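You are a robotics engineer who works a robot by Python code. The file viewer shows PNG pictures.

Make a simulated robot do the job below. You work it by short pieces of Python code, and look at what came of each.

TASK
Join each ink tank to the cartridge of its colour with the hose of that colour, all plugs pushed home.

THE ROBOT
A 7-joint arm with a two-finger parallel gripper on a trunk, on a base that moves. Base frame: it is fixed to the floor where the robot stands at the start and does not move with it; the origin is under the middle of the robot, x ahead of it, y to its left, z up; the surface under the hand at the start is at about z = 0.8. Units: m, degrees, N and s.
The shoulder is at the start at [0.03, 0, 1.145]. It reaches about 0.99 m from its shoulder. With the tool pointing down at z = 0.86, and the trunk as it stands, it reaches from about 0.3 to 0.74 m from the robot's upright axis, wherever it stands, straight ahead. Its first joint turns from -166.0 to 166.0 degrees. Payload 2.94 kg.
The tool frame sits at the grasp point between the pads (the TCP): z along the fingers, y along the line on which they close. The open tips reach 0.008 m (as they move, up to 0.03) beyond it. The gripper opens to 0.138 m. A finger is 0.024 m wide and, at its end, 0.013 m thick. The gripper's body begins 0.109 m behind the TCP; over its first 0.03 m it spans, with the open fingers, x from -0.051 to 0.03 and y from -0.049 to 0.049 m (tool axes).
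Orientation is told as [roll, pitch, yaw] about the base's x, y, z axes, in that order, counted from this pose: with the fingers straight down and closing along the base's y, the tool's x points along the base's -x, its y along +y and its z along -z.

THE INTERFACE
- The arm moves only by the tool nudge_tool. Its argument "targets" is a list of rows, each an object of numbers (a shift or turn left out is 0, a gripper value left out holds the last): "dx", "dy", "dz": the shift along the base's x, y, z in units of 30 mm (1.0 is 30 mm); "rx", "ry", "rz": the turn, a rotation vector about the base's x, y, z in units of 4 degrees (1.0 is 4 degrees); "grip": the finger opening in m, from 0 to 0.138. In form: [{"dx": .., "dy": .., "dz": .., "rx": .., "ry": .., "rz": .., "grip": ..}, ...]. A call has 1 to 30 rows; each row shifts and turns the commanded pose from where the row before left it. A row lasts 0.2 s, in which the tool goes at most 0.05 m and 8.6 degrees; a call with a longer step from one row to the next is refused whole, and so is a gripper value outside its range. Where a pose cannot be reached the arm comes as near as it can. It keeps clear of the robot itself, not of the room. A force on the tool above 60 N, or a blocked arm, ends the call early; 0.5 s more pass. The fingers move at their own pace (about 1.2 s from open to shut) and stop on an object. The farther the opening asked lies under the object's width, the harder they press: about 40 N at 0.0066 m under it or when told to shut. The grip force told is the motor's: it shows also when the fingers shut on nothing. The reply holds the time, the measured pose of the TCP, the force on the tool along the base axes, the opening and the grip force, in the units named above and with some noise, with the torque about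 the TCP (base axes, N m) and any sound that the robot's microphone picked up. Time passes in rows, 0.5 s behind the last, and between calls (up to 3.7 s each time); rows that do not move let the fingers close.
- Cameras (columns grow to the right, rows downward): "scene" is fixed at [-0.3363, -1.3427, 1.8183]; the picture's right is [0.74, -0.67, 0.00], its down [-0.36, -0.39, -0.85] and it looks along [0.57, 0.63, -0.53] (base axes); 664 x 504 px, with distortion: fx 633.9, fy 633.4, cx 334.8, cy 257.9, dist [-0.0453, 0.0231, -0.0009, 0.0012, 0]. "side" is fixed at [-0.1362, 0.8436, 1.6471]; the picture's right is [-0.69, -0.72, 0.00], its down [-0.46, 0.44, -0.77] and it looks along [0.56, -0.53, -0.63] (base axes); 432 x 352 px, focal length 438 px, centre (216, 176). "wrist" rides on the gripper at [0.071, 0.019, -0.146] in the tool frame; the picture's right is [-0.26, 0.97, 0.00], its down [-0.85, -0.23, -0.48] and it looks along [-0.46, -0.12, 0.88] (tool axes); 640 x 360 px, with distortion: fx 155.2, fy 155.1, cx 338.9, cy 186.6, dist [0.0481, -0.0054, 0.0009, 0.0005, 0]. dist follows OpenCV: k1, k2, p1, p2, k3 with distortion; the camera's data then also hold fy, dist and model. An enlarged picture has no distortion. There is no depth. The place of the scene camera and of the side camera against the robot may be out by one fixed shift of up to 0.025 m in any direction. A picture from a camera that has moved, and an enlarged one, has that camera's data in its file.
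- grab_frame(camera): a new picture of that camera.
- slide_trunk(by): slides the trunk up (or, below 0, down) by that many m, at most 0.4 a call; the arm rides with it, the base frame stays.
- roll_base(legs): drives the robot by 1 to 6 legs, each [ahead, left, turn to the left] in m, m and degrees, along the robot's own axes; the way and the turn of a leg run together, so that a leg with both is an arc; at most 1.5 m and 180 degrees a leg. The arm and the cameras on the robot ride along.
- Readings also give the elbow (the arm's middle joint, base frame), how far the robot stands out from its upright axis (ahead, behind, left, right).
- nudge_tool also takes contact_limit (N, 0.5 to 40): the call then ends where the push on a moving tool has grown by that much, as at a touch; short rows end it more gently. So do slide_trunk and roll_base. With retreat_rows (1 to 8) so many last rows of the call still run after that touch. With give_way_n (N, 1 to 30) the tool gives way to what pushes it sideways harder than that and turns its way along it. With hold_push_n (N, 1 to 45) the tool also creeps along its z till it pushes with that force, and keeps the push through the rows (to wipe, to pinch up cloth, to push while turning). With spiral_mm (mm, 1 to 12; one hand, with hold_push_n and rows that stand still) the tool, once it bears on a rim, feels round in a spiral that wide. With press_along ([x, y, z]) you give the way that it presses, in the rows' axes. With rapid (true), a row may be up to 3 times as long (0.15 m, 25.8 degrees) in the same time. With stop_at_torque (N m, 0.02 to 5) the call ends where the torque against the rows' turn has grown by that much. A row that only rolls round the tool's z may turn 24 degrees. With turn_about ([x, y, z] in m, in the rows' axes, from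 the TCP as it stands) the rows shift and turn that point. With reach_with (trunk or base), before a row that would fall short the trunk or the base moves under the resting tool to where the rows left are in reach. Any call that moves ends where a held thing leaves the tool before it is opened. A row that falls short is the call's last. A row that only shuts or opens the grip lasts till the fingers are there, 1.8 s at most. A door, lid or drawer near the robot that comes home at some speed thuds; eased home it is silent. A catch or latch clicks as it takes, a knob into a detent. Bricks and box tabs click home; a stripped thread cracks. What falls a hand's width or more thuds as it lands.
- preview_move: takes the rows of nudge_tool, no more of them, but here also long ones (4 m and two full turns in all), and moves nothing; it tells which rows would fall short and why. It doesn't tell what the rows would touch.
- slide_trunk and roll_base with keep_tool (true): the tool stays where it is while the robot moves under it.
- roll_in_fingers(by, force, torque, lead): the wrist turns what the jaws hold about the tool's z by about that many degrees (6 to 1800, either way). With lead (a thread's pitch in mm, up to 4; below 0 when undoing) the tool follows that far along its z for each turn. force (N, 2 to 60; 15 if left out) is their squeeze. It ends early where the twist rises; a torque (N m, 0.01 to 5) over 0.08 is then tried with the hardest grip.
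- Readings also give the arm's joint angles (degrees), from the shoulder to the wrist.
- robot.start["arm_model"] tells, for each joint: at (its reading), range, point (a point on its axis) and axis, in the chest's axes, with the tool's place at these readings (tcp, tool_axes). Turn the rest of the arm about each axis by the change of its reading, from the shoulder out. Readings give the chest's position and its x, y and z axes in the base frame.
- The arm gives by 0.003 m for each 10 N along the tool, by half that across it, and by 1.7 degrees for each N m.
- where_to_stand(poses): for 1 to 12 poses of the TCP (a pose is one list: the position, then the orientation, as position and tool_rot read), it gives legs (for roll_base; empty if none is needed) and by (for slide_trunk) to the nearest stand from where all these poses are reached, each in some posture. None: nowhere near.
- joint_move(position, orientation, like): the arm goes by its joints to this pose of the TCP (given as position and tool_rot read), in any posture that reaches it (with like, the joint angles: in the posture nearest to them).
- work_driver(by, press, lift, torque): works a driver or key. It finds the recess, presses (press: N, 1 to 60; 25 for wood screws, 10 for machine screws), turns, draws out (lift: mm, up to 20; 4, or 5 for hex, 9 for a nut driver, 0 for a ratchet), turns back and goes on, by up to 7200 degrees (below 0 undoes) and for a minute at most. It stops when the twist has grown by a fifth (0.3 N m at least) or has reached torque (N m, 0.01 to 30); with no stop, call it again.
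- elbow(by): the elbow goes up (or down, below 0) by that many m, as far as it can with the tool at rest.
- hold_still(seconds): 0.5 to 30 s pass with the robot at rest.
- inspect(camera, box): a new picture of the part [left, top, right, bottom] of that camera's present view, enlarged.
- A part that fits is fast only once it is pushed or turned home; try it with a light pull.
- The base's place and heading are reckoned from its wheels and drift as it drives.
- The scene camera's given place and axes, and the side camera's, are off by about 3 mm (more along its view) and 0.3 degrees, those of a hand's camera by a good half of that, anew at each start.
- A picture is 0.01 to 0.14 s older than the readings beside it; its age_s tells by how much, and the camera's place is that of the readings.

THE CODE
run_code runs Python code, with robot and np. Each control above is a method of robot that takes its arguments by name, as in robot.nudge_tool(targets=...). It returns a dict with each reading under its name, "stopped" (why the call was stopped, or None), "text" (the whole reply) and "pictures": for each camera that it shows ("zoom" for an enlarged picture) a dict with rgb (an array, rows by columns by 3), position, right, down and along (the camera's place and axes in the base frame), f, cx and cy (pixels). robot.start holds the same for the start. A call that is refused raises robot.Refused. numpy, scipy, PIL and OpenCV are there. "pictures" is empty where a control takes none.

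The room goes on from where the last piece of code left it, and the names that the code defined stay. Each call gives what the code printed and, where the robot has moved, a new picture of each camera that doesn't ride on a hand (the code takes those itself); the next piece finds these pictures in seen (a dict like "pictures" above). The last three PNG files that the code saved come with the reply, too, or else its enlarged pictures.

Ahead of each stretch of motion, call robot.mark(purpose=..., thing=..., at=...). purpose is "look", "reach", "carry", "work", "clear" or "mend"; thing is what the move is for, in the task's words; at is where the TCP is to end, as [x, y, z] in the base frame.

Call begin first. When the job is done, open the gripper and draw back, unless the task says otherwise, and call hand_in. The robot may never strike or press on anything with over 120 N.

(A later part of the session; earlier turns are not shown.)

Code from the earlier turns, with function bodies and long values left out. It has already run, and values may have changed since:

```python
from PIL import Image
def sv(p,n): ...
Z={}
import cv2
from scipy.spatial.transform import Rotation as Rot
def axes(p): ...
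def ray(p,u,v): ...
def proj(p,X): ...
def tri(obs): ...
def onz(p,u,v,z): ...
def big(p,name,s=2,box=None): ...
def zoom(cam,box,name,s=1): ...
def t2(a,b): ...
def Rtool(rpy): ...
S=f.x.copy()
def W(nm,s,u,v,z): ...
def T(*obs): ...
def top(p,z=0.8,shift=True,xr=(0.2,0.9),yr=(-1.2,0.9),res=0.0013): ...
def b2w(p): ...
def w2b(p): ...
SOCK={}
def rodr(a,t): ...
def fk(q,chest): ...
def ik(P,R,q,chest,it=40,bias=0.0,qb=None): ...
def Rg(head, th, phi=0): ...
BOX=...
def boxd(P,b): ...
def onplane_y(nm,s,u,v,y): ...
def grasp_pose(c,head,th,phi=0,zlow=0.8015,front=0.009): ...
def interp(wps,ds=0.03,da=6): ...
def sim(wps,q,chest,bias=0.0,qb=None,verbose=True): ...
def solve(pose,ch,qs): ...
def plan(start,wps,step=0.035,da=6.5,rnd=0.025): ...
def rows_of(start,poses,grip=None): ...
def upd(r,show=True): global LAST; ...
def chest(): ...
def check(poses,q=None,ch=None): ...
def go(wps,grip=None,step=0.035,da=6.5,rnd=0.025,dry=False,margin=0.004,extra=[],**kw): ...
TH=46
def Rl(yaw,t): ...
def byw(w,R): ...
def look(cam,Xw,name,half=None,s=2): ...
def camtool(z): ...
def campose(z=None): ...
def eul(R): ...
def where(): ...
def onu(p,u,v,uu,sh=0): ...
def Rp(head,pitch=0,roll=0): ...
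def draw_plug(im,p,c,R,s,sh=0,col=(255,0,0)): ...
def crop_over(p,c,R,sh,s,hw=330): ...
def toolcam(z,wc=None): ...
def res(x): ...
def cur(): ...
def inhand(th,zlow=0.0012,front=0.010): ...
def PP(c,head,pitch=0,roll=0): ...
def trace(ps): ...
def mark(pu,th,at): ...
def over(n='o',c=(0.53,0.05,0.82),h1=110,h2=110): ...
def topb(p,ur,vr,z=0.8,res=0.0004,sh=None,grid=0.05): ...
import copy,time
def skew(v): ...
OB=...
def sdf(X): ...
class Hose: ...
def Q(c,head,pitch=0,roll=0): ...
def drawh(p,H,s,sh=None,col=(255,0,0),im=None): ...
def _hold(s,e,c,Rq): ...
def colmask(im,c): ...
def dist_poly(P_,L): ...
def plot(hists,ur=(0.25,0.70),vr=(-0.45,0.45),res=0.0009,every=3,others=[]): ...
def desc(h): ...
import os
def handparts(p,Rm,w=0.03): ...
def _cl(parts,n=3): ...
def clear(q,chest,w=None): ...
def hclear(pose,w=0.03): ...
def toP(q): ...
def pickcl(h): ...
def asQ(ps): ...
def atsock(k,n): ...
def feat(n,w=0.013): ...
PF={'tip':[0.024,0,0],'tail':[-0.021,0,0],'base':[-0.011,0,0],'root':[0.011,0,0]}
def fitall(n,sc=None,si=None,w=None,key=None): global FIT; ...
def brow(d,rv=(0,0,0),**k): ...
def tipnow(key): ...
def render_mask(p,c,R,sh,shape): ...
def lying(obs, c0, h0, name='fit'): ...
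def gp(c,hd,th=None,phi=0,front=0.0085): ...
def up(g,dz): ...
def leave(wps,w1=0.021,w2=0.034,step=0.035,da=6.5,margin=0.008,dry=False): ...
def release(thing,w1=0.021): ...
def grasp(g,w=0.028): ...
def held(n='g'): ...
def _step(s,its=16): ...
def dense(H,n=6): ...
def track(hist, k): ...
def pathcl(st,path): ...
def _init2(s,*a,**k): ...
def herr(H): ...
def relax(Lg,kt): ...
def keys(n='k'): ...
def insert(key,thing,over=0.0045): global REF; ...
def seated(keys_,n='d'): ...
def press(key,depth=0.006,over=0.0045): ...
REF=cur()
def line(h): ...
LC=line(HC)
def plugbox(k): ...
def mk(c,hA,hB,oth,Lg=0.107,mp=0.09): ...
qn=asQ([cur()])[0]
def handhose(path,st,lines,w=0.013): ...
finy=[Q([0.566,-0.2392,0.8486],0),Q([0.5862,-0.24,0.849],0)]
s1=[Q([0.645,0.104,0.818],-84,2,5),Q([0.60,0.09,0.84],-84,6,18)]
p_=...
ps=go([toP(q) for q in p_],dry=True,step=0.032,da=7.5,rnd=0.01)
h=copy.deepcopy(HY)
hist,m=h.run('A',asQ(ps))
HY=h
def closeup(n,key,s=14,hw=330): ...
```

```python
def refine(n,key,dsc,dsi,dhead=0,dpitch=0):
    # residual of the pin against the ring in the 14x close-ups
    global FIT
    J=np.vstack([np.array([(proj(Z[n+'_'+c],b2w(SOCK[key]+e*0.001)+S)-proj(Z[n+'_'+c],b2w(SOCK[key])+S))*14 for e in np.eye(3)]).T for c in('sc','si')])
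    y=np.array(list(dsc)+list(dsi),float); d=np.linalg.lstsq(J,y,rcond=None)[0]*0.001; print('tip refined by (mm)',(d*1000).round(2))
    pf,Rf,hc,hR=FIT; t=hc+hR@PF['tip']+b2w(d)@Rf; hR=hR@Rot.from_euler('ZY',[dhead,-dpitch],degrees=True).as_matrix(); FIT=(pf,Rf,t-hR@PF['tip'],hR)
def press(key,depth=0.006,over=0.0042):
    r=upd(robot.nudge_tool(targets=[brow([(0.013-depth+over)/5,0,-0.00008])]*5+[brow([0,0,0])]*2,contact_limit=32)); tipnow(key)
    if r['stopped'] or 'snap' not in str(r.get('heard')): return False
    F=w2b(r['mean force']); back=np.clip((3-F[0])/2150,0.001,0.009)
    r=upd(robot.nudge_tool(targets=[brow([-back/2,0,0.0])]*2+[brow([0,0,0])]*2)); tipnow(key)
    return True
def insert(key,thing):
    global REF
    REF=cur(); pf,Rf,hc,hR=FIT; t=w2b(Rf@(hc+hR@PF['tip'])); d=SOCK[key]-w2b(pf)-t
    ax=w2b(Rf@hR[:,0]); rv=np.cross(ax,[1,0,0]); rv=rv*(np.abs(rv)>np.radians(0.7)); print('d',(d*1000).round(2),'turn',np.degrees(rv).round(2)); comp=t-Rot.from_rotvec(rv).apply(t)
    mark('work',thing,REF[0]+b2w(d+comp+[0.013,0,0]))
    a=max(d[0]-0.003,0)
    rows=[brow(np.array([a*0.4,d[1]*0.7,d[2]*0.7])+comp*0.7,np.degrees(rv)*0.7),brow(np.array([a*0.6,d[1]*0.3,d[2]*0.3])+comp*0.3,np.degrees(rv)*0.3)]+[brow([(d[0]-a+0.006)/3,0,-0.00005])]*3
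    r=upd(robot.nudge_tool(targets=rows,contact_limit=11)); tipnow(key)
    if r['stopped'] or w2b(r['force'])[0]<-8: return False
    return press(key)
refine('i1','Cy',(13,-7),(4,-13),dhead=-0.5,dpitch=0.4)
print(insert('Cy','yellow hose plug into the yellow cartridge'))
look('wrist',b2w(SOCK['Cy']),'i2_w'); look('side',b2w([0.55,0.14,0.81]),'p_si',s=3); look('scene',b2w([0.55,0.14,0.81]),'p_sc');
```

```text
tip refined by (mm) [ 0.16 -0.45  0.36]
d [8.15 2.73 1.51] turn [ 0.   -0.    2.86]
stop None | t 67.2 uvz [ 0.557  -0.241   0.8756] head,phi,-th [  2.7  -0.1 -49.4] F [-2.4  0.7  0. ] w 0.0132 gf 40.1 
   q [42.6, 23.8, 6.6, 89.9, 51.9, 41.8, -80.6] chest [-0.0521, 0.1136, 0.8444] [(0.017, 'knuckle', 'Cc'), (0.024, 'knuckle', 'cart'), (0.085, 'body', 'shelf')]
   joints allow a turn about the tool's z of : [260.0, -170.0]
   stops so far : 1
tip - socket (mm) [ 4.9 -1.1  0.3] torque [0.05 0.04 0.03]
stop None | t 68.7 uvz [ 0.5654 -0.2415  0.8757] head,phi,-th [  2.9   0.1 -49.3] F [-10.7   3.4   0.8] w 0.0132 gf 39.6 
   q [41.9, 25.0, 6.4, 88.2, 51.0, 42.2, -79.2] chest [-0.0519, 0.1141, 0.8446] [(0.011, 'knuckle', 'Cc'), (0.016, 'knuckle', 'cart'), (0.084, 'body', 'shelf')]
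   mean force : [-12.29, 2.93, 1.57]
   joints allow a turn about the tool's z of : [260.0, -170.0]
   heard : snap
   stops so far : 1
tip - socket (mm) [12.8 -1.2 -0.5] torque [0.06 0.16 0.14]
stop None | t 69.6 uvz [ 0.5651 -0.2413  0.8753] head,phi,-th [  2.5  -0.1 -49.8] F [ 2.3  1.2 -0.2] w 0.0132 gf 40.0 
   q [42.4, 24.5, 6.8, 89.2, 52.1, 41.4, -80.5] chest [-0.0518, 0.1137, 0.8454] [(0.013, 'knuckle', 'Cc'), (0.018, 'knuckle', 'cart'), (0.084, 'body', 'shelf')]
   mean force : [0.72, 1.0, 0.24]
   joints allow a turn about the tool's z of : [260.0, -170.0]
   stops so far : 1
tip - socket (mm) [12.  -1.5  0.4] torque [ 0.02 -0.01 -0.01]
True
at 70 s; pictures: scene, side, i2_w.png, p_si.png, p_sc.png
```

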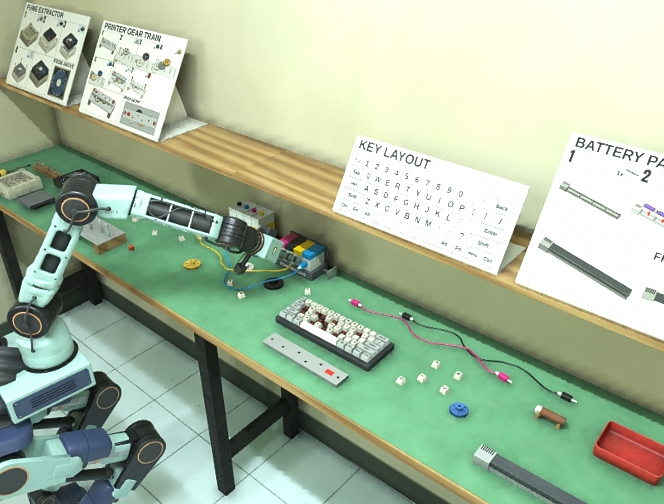

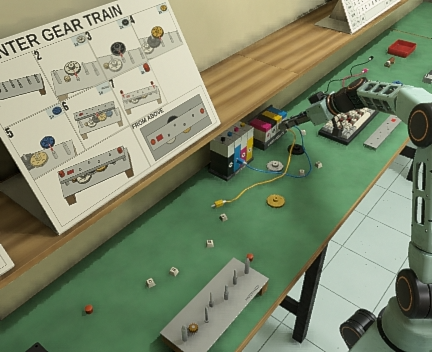

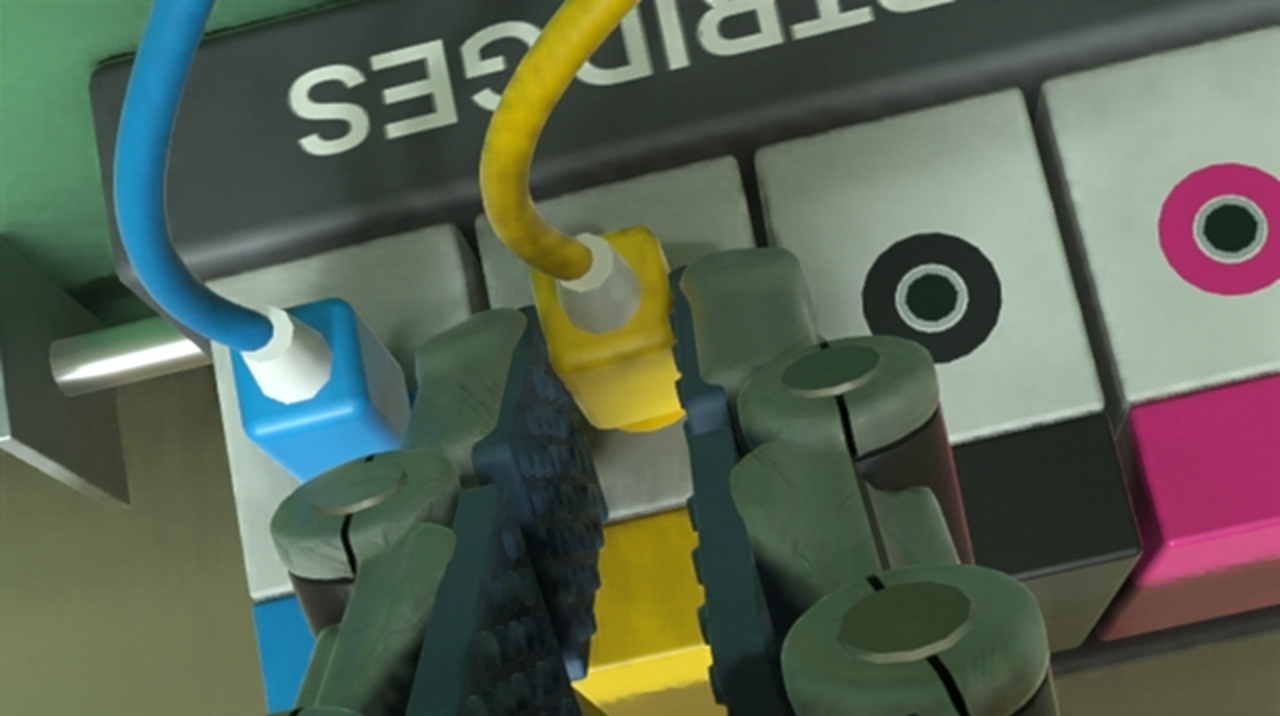

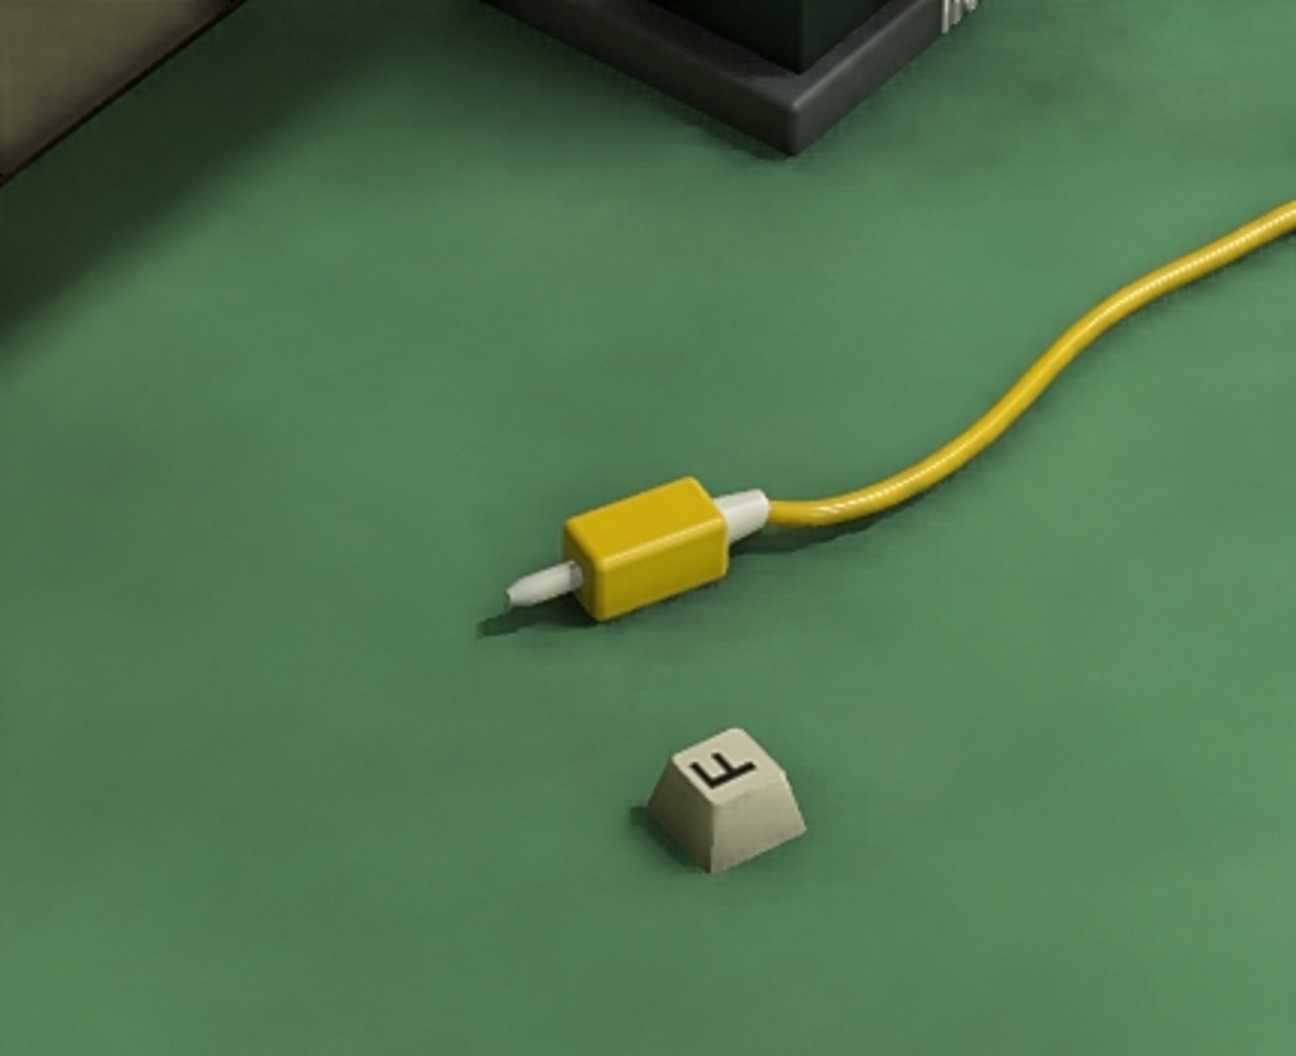

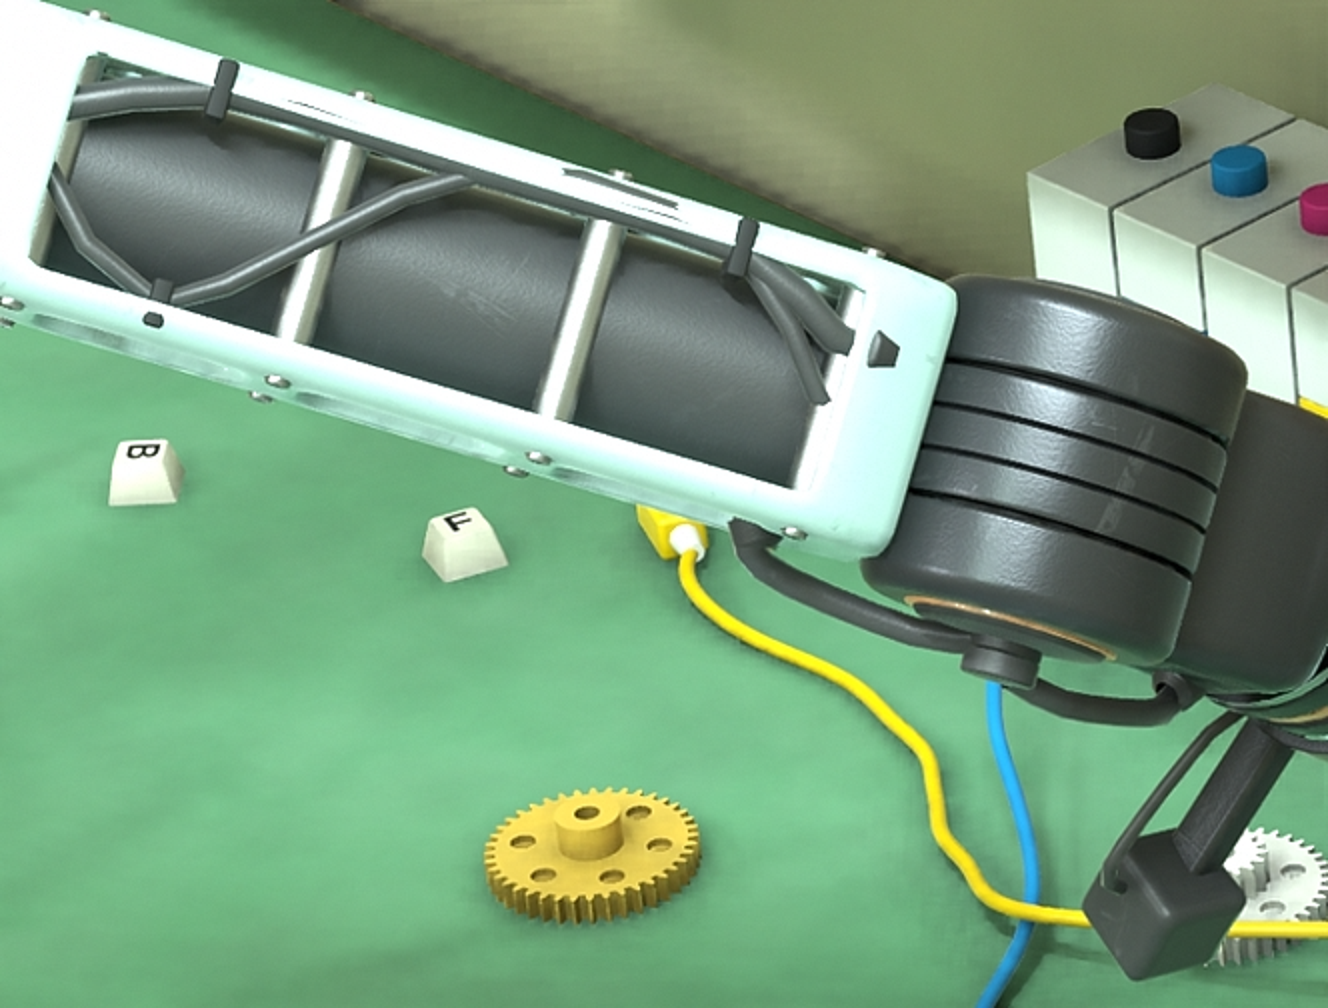

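```python
c,hd=lying([('p_si',3,{'tip':(509,597),'tail':(763,503)}),('p_sc',2,{'tail':(692,551)})],(0.55,0.13),66,'fit0')
OFF=np.array([0,-0.001,0.0001]); g2=up(gp(c,hd),-0.0004); print(hclear(g2,0.032))
HY.run('A',[finy[1]]); print(desc(HY)); OB.append(plugbox('Cy')); 
release('yellow hose plug in the yellow cartridge',0.019); seated(['Cy']); BOX['Cy']=plugbox('Cy')
mark('reach','yellow hose, second plug',g2[0])
r=go([(b2w([0.52,-0.13,0.92]),Rg(22,TH)),(b2w([0.525,0.04,0.905]),Rg(55,TH)),up(g2,0.019)],grip=0.030,margin=0.012)
def hovercheck(c,hd):
    look('wrist',b2w(c-OFF),'h_w'); p,R=cur(); os.remove('h_w.png')
    Image.fromarray(crop_over(toolcam(Z['h_w']),(b2w(c-OFF)-p)@R,R.T@Rp(hd),0,3,330)).save('hov.png')
hovercheck(c,hd)
```

```text
plug [0.5501 0.1406 0.807 ] head 66.3 pitch -0.1 [-0.   0.   0.3  0.4  0.4 -0.4  0.2 -0. ]
[(0.035, 'body', 'tanks'), (0.039, 'body', 'Tc')]
(array([0.55 , 0.139, 0.806]), array([64., -5., -6.]))
stop None | t 71.2 uvz [ 0.5501 -0.242   0.8968] head,phi,-th [  2.4  -0.2 -49.7] F [0.4 0.9 0.1] w 0.0186 gf 0.0 
   q [43.2, 21.8, 6.1, 89.4, 51.0, 44.1, -79.0] chest [-0.052, 0.1137, 0.8454] [(0.039, 'knuckle', 'cart'), (0.04, 'knuckle', 'Cc'), (0.069, 'body', 'shelf')]
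   joints allow a turn about the tool's z of : [260.0, -170.0]
   stops so far : 1
model: n 13 q end [  29   24   22   94   42   65 -102] err 0.0000 [(0.021, ('fore', 'shelf')), (0.021, ('wrist', 'shelf')), (0.028, ('neck', 'shelf')), (0.04, ('body', 'shelf'))]
preview: every row is in reach
stop None | t 74.2 uvz [0.5397 0.1228 0.852 ] head,phi,-th [ 66.3   0.1 -46. ] F [ 0.6 -0.8  0.7] w 0.0302 gf 0.2 
   q [28.8, 23.6, 21.6, 94.0, 41.9, 64.8, -102.2] chest [-0.052, 0.1136, 0.8455] [(0.027, 'fore', 'shelf'), (0.027, 'wrist', 'shelf'), (0.034, 'neck', 'shelf')]
   joints allow a turn about the tool's z of : [280.0, -140.0]
   stops so far : 1
at 74 s; pictures: scene, side, fit0.png, d_seat.png, hov.png
```

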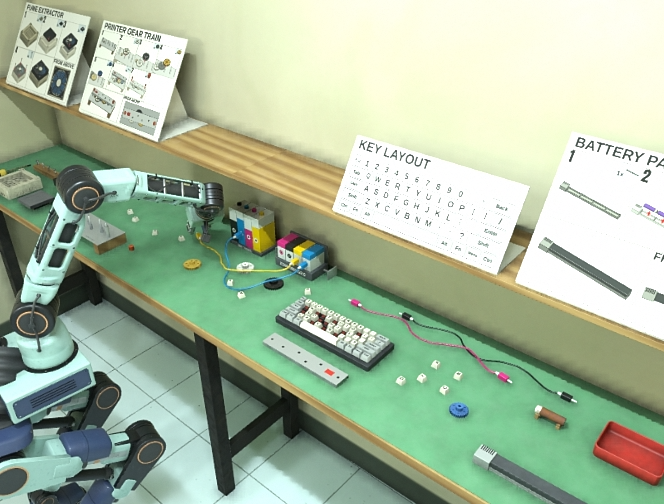

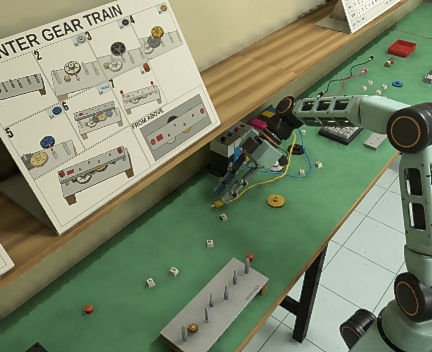

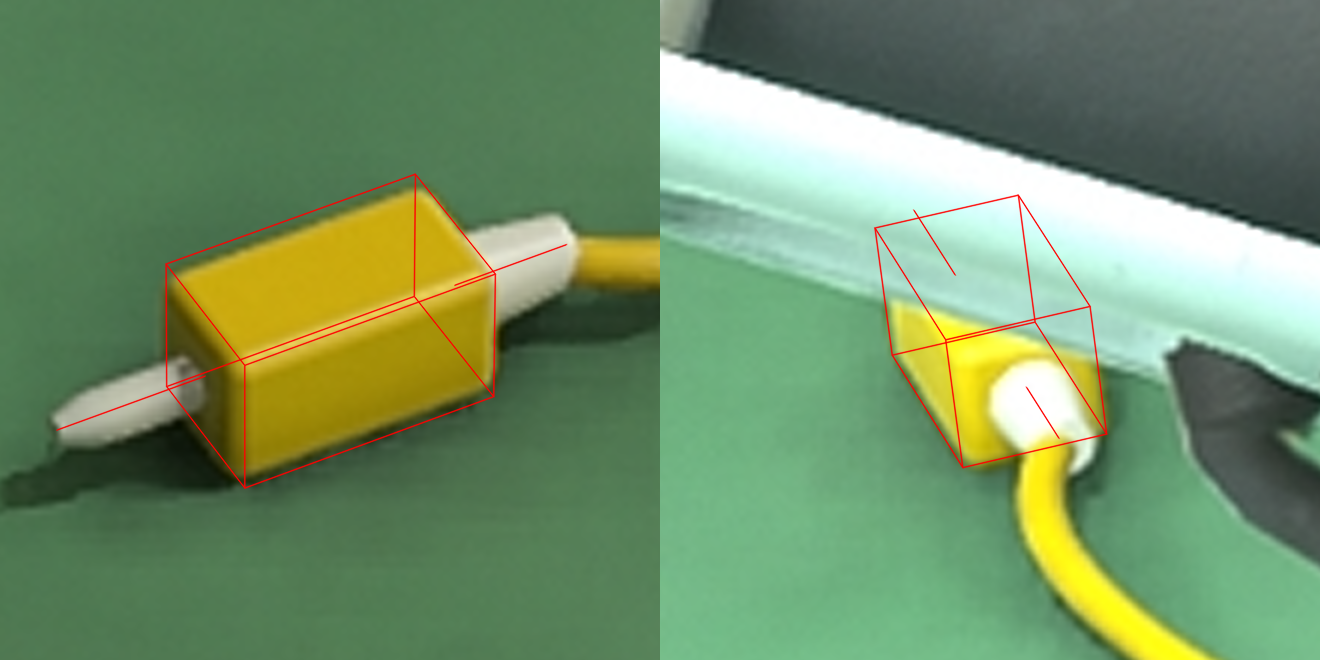

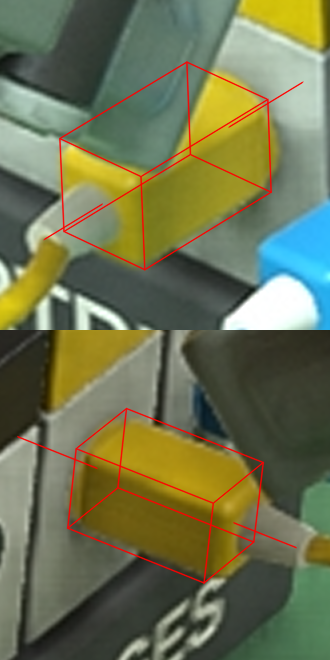

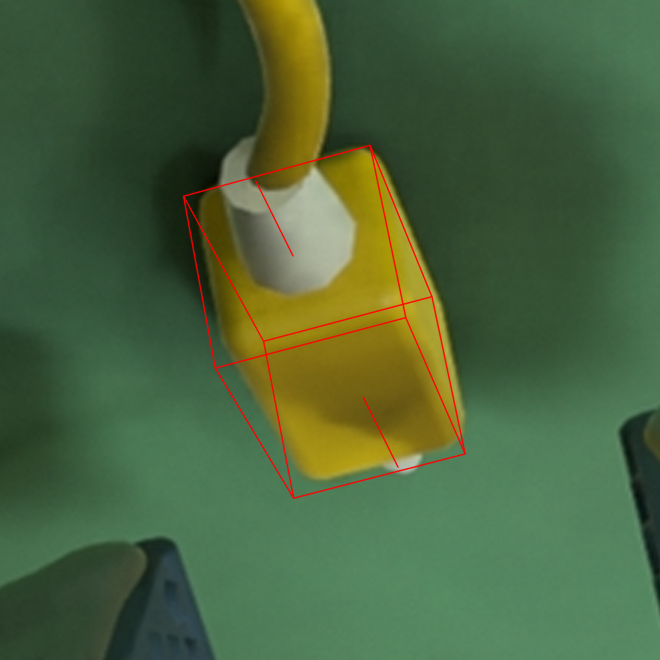

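```python
HOLD=inhand(TH,0.0012,0.0088)
grasp(g2); held()
qn=asQ([cur()])[0]; HY.k=0.11**3/HY.l[1]*np.array([0.8,1,1]); HY.run('B',[qn])
fy=[Q([0.566,-0.0705,0.8492],0),Q([0.5862,-0.0722,0.8492],0)]
cands=[[Q([0.53,0.125,0.87],52),Q([0.485,0.06,0.985],34),Q([u,-0.05,z],20),Q([0.54,-0.07,0.91],6)]+fy for u,z in ((0.49,0.99),(0.46,0.98))]
ims=[]
for p_ in cands:
    h=copy.deepcopy(HY); hist,m=h.run('B',p_); print(m,pathcl(qn,p_[:-1]),handhose(p_,qn,[LC])); print(' A',track(hist[::-3][::-1],'A')); print(' M',track(hist[::-2][::-1],'M')); ims.append(plot([hist],ur=(0.33,0.65),vr=(-0.33,0.2),res=0.0008,others=[LC]))
Image.fromarray(np.hstack(ims)).save('a.png')
```

```text
model: n 4 q end [  29   25   22   95   42   63 -104] err 0.0000 [(0.03, ('fore', 'shelf')), (0.03, ('wrist', 'shelf')), (0.035, ('body', 'tanks')), (0.037, ('neck', 'shelf'))]
preview: every row is in reach
stop None | t 75.5 uvz [0.544  0.1201 0.8308] head,phi,-th [ 66.2   0.2 -46. ] F [0.3 0.4 0. ] w 0.0269 gf 0.0 
   q [28.7, 25.7, 21.6, 94.7, 42.0, 62.7, -104.1] chest [-0.052, 0.1136, 0.8455] [(0.032, 'body', 'tanks'), (0.038, 'body', 'Tc'), (0.04, 'knuckle', 'tanks')]
   joints allow a turn about the tool's z of : [280.0, -140.0]
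   stops so far : 1
stop None | t 76.3 uvz [0.5439 0.12   0.831 ] head,phi,-th [ 66.6   0.1 -46.1] F [-0.5 -0.7 -0.6] w 0.0135 gf 39.6 
   q [28.7, 25.8, 21.6, 94.5, 41.8, 63.0, -104.2] chest [-0.052, 0.1136, 0.8454] [(0.032, 'body', 'tanks'), (0.037, 'body', 'Tc'), (0.043, 'fore', 'shelf')]
   mean force : [0.04, -0.05, 0.23]
   joints allow a turn about the tool's z of : [280.0, -140.0]
   stops so far : 1
{'F': 0.034, 'A': -0.001, 'M': -0.01} (0.026, 'body', 'shelf') 0.035
 A [(40, 10), (35, 9), (30, 16), (24, 14), (16, 20), (9, 27), (3, 35), (-3, 44), (-7, 54), (-21, 47), (-33, 42), (-44, 38), (-36, 127), (-29, 127), (-26, 107), (-22, 91), (-21, 76), (-20, 62), (-20, 45), (-19, 28), (-17, 16), (-13, 11)]
 M [(89, 22), (87, 19), (85, 18), (83, 20), (80, 22), (77, 20), (73, 22), (70, 25), (66, 28), (63, 32), (61, 36), (58, 41), (56, 46), (51, 46), (44, 43), (37, 40), (30, 38), (24, 35), (18, 33), (12, 31), (9, 26), (9, 19), (9, 12), (8, 6), (6, 5), (3, 5), (1, 5), (-2, 6), (-4, 6), (-5, 7), (-6, 8), (-8, 8), (-2, 8)]
{'F': 0.034, 'A': -0.001, 'M': -0.01} (0.026, 'body', 'shelf') 0.035
 A [(42, 11), (37, 8), (32, 12), (26, 15), (18, 18), (11, 25), (5, 32), (-1, 41), (-6, 51), (-17, 49), (-31, 43), (-44, 36), (-50, 112), (-49, 123), (-42, 124), (-34, 107), (-26, 90), (-22, 76), (-18, 62), (-20, 44), (-19, 28), (-17, 16), (-13, 11)]
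 M [(89, 22), (87, 19), (85, 18), (83, 20), (80, 22), (77, 20), (73, 22), (70, 25), (66, 28), (63, 32), (61, 36), (58, 41), (56, 46), (51, 46), (43, 43), (36, 40), (28, 36), (21, 33), (14, 30), (7, 28), (1, 25), (2, 19), (2, 12), (2, 7), (2, 5), (1, 5), (-1, 5), (-2, 5), (-3, 6), (-4, 6), (-5, 7), (-6, 8), (-8, 8), (-2, 8)]
at 76 s; pictures: scene, side, fit.png, a.png
```

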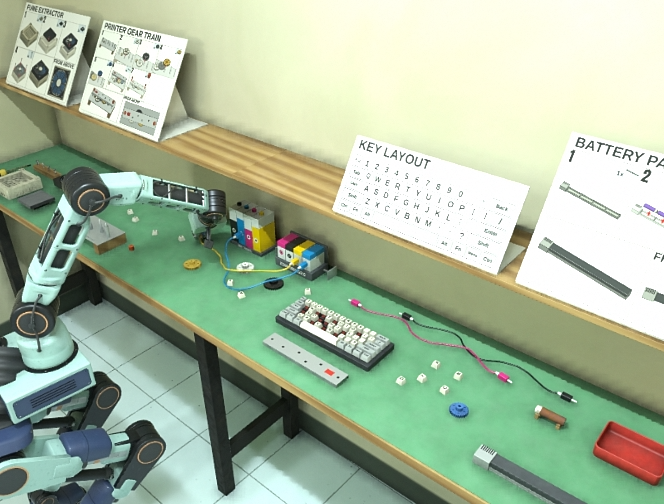

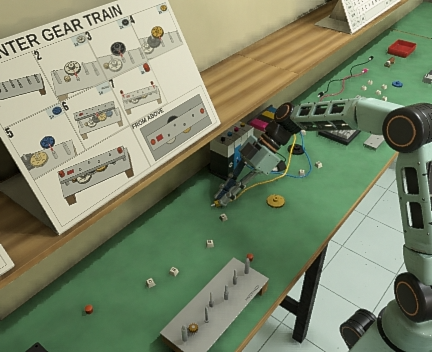

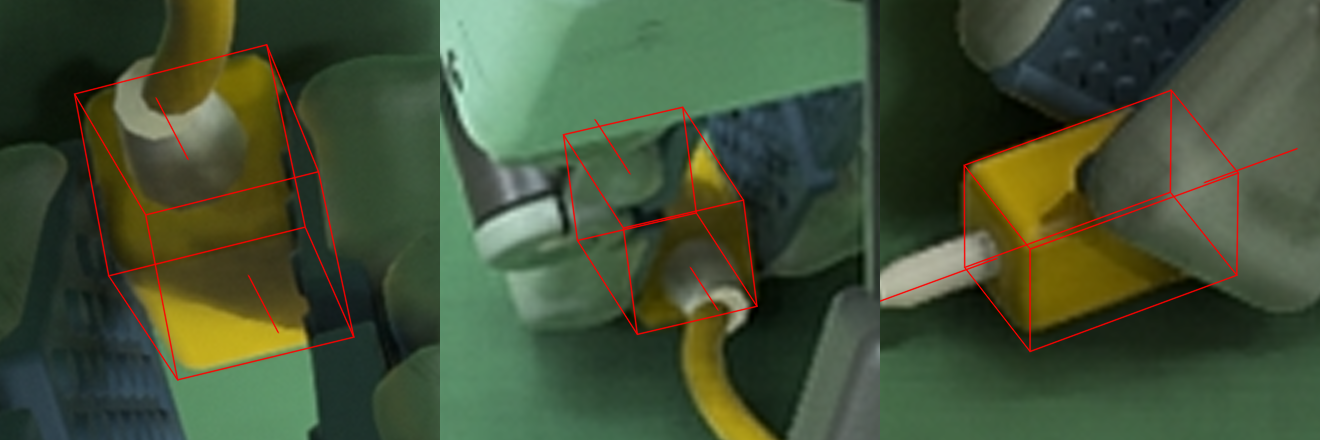

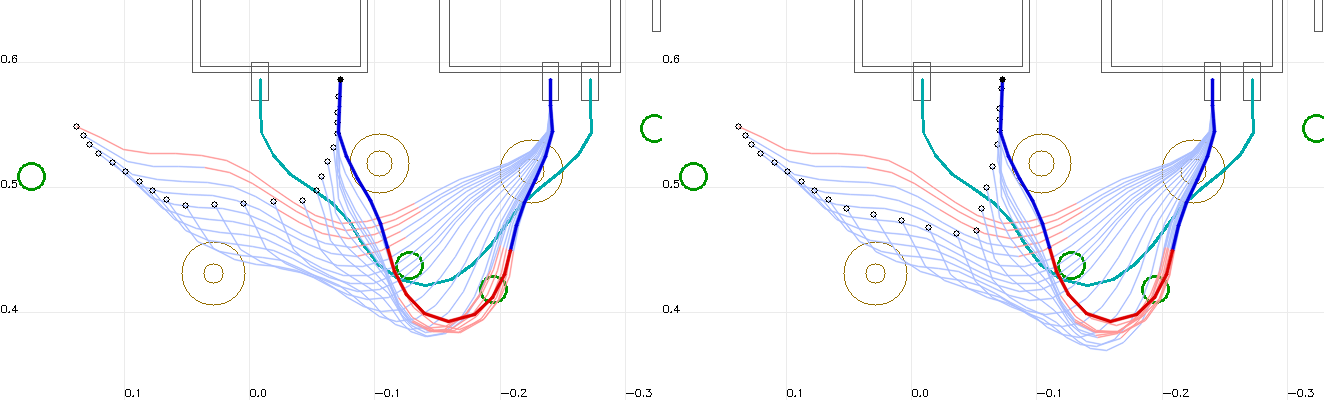

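```python
p_=[Q([0.535,0.13,0.85],54),Q([0.505,0.10,0.94],38),Q([0.48,0.04,1.0],30),Q([0.47,-0.055,0.995],18)]
ps=go([toP(q) for q in p_],dry=True,step=0.025,rnd=0.01)
h=copy.deepcopy(HY); hist,m=h.run('B',asQ(ps)); print(m,track(hist[::-3][::-1],'A'),track(hist[-1:],'M'))
if min(m.values())>0.008:
    mark('carry','yellow hose plug to the yellow ink tank',toP(fy[0])[0])
    go([toP(q) for q in p_],step=0.025,rnd=0.01,margin=0.012); HY=h
    look('scene',b2w([0.46,-0.15,0.83]),'o_sc'); look('side',b2w([0.46,-0.15,0.83]),'o_si',half=45,s=3)
    Image.fromarray(drawh(Z['o_sc'],hist[-1],2)).save('o_sc.png');Image.fromarray(drawh(Z['o_si'],hist[-1],3)).save('o_si.png')
```

```text
model: n 15 q end [ 43  -4   9 100  44  65 -72] err 0.0000 [(0.028, ('body', 'shelf')), (0.039, ('body', 'tanks')), (0.04, ('fore', 'shelf')), (0.04, ('wrist', 'shelf'))]
preview: every row is in reach
{'F': 0.033, 'A': 0.013, 'M': 0.018} [(44, 12), (39, 8), (34, 10), (30, 13), (27, 15), (24, 20), (20, 27), (16, 34), (12, 40), (5, 43), (-3, 48), (-9, 52), (-18, 55), (-29, 52), (-39, 46), (-48, 121), (-44, 135), (-41, 147)] [(5, 32)]
model: n 15 q end [ 43  -4   9 100  44  65 -72] err 0.0000 [(0.028, ('body', 'shelf')), (0.039, ('body', 'tanks')), (0.04, ('fore', 'shelf')), (0.04, ('wrist', 'shelf'))]
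preview: every row is in reach
stop None | t 79.8 uvz [ 0.4489 -0.0619  1.0198] head,phi,-th [ 17.9  -0.3 -46. ] F [-0.9 -1.4 -0.5] w 0.0135 gf 39.9 
   q [40.9, -4.5, 6.9, 99.8, 44.0, 64.7, -72.2] chest [-0.052, 0.1137, 0.8455] [(0.068, 'knuckle', 'shelf'), (0.076, 'body', 'shelf'), (0.087, 'knuckle', 'bracket')]
   joints allow a turn about the tool's z of : [240.0, -100.0]
   stops so far : 1
at 80 s; pictures: scene, side, o_sc.png, o_si.png
```

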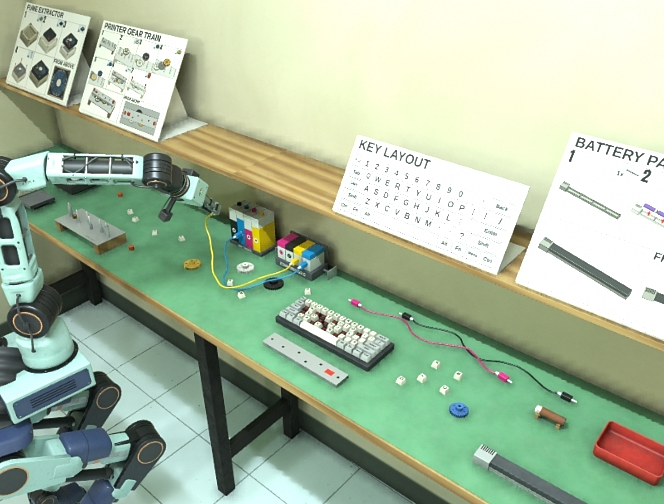

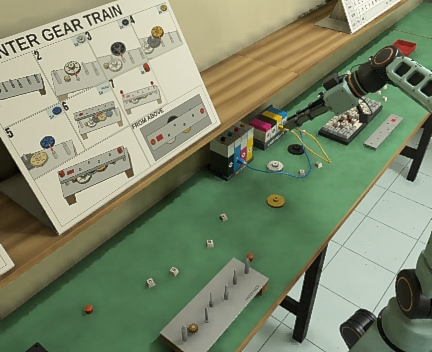

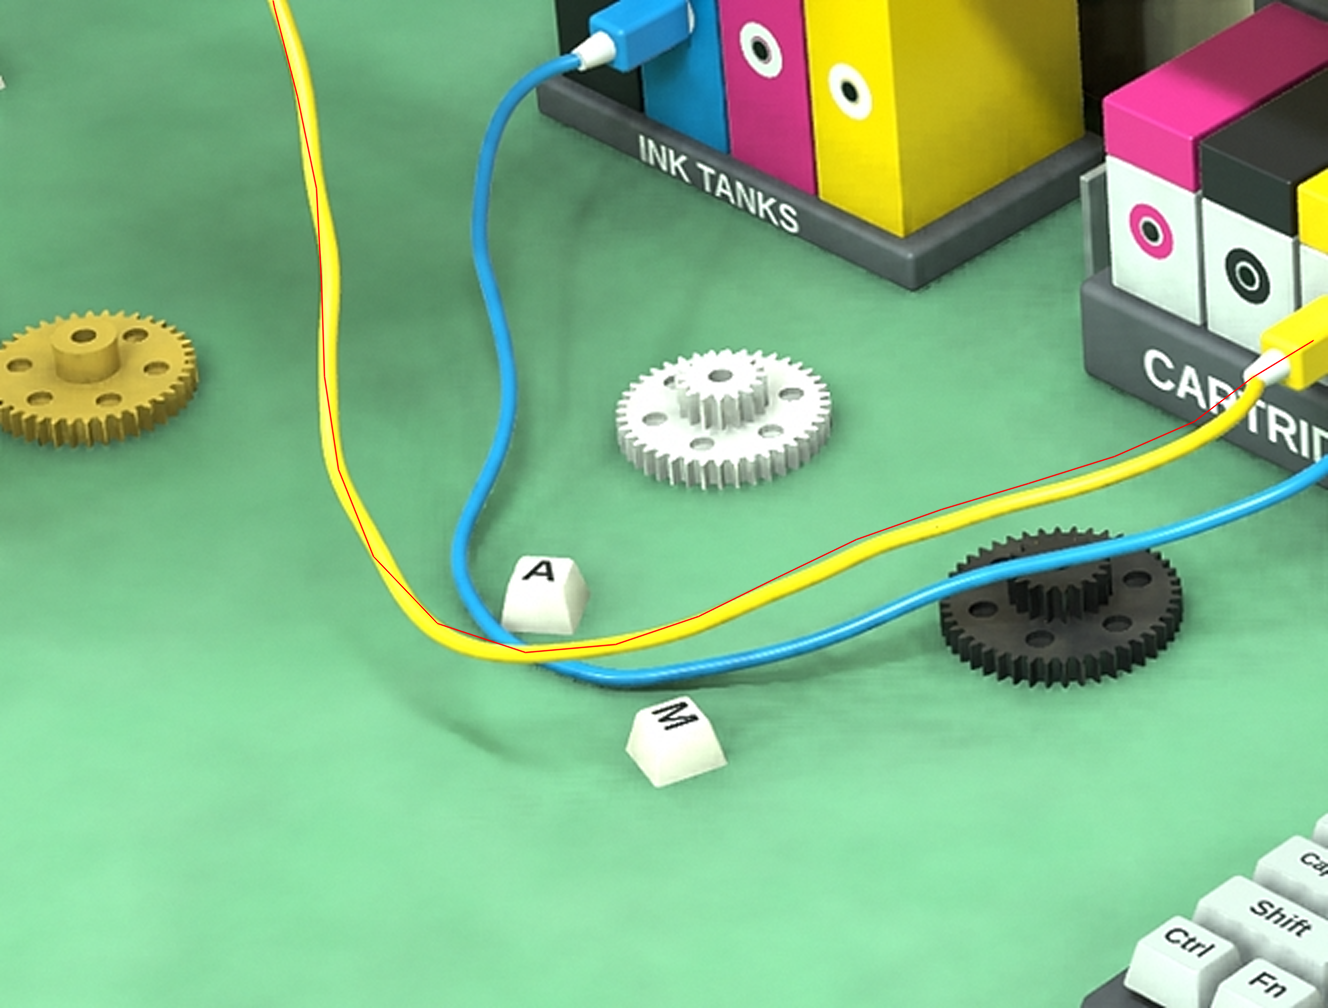

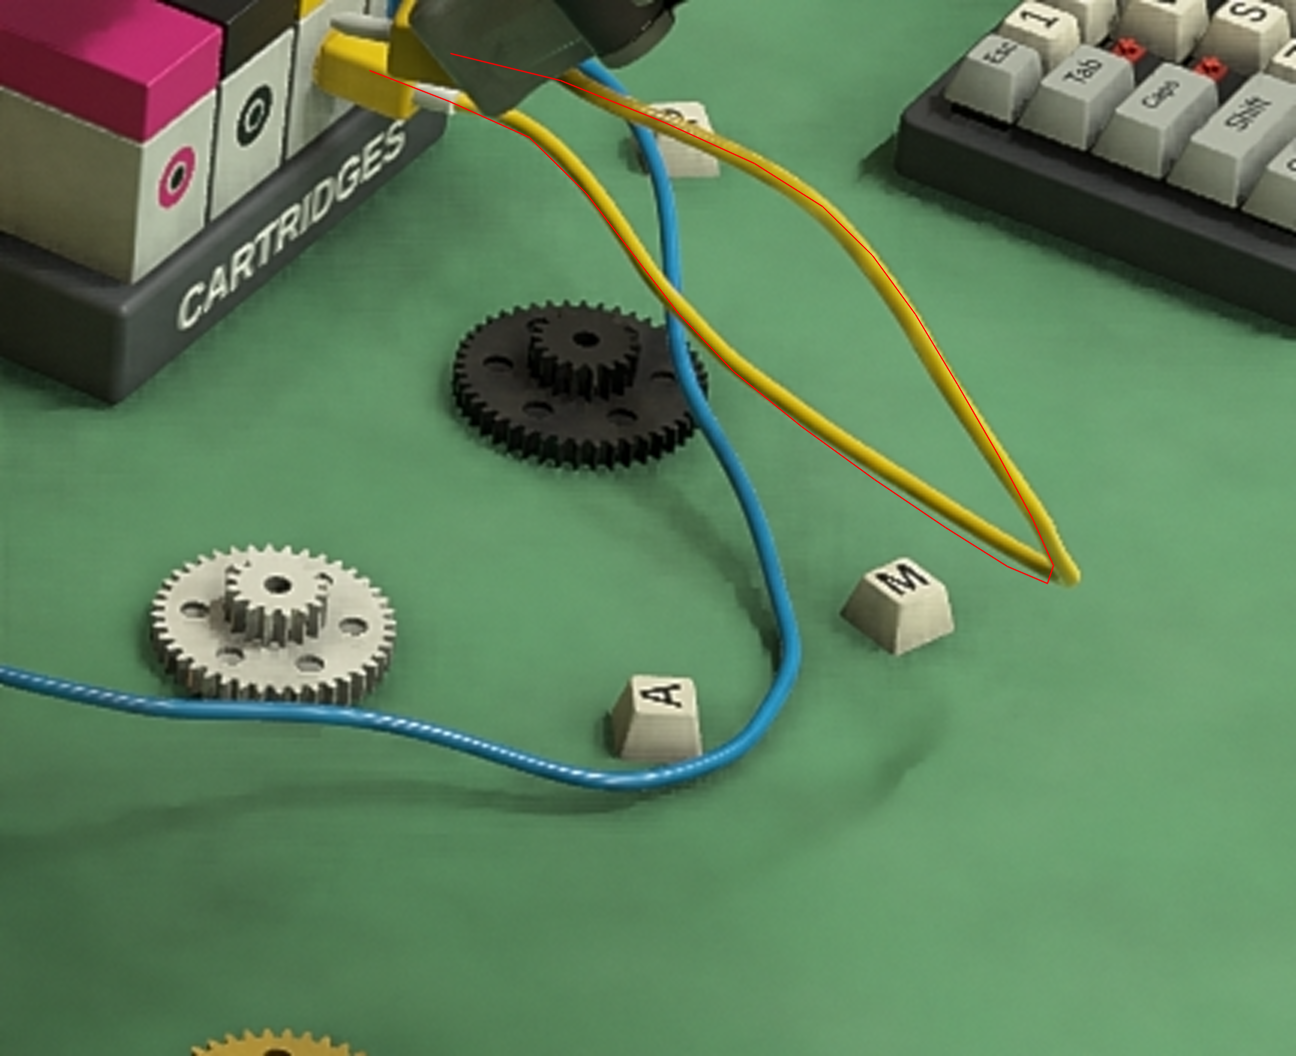

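```python
qn=asQ([cur()])[0]
for v in (-0.075,-0.09,-0.10):
    p_=[Q([0.475,v,0.985],12),Q([0.51,(v*2-0.072)/3,0.94],7),Q([0.545,(v-2*0.072)/3,0.895],3)]+fy
    h=copy.deepcopy(HY); hist,m=h.run('B',p_); print(v,m,pathcl(qn,p_[:-1]),handhose(p_,qn,[LC])); print(' A',track(hist[::-3][::-1],'A')); print(' M',track(hist,'M'))
```

```text
-0.075 {'A': -0.001, 'M': -0.01} (0.041, 'knuckle', 'Tc') 0.035
 A [(-38, 149), (-31, 139), (-26, 116), (-22, 96), (-21, 77), (-19, 62), (-19, 45), (-18, 29), (-16, 16), (-13, 11)]
 M [(3, 27), (1, 26), (-1, 24), (-1, 21), (-2, 18), (-1, 14), (1, 11), (1, 8), (1, 6), (1, 5), (-1, 4), (-2, 4), (-2, 5), (-2, 5), (-3, 5), (-3, 5), (-4, 5), (-4, 6), (-5, 6), (-5, 6), (-5, 7), (-6, 7), (-6, 7), (-7, 8), (-7, 8), (-8, 8), (-8, 8), (-6, 8), (-2, 8)]
-0.09 {'A': -0.001, 'M': -0.009} (0.041, 'knuckle', 'Tc') 0.035
 A [(-39, 147), (-31, 165), (-23, 151), (-19, 124), (-17, 103), (-16, 85), (-15, 64), (-15, 45), (-15, 29), (-13, 16), (-12, 11)]
 M [(2, 28), (0, 26), (-3, 25), (-5, 23), (-8, 22), (-7, 19), (-7, 16), (-6, 12), (-5, 9), (-5, 7), (-4, 5), (-5, 4), (-5, 4), (-5, 4), (-6, 4), (-6, 5), (-6, 5), (-7, 5), (-7, 5), (-8, 6), (-8, 6), (-8, 6), (-9, 6), (-9, 7), (-9, 7), (-10, 8), (-10, 8), (-11, 8), (-9, 8), (-6, 8), (-2, 8)]
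-0.1 {'A': -0.001, 'M': -0.006} (0.041, 'knuckle', 'Tc') 0.035
 A [(-36, 153), (-24, 172), (-17, 159), (-14, 131), (-12, 108), (-12, 87), (-12, 66), (-12, 47), (-12, 29), (-11, 16), (-12, 11)]
 M [(2, 28), (-1, 26), (-4, 25), (-6, 23), (-9, 22), (-12, 21), (-11, 18), (-10, 15), (-9, 11), (-9, 8), (-8, 6), (-8, 4), (-8, 4), (-8, 4), (-9, 4), (-9, 4), (-9, 5), (-10, 5), (-10, 5), (-10, 5), (-11, 5), (-11, 6), (-11, 6), (-12, 6), (-12, 7), (-12, 7), (-13, 8), (-13, 8), (-12, 8), (-9, 8), (-6, 8), (-2, 8)]
at 80 s; pictures: none, as the robot has not moved
```

```python
p_=[Q([0.478,-0.069,0.983],13),Q([0.51,-0.07,0.94],7),Q([0.545,-0.0705,0.895],3),fy[0]]
ps=go([toP(q) for q in p_],step=0.018,rnd=0.008,dry=True); HY.run('B',asQ(ps))
go([toP(q) for q in p_],step=0.018,rnd=0.008,margin=0.012)
atsock('Ty','i1')
```

```text
model: n 12 q end [ 34   7  15 112  44  26 -61] err 0.0000 [(0.04, ('knuckle', 'Tc')), (0.043, ('knuckle', 'tanks')), (0.05, ('body', 'shelf')), (0.067, ('knuckle', 'cart'))]
preview: every row is in reach
model: n 12 q end [ 34   7  15 112  44  26 -61] err 0.0000 [(0.04, ('knuckle', 'Tc')), (0.043, ('knuckle', 'tanks')), (0.05, ('body', 'shelf')), (0.067, ('knuckle', 'cart'))]
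preview: every row is in reach
stop None | t 82.6 uvz [ 0.5442 -0.073   0.872 ] head,phi,-th [  0.    0.4 -45.8] F [ 0.7 -0.7  0.3] w 0.0135 gf 39.7 
   q [33.1, 7.2, 14.0, 111.6, 44.5, 26.3, -62.1] chest [-0.052, 0.1136, 0.8455] [(0.041, 'knuckle', 'Tc'), (0.044, 'knuckle', 'tanks'), (0.067, 'knuckle', 'cart')]
   joints allow a turn about the tool's z of : [240.0, -200.0]
   stops so far : 1
at 83 s; pictures: scene, side, i1_sc.png, i1_si.png, i1_w.png
```

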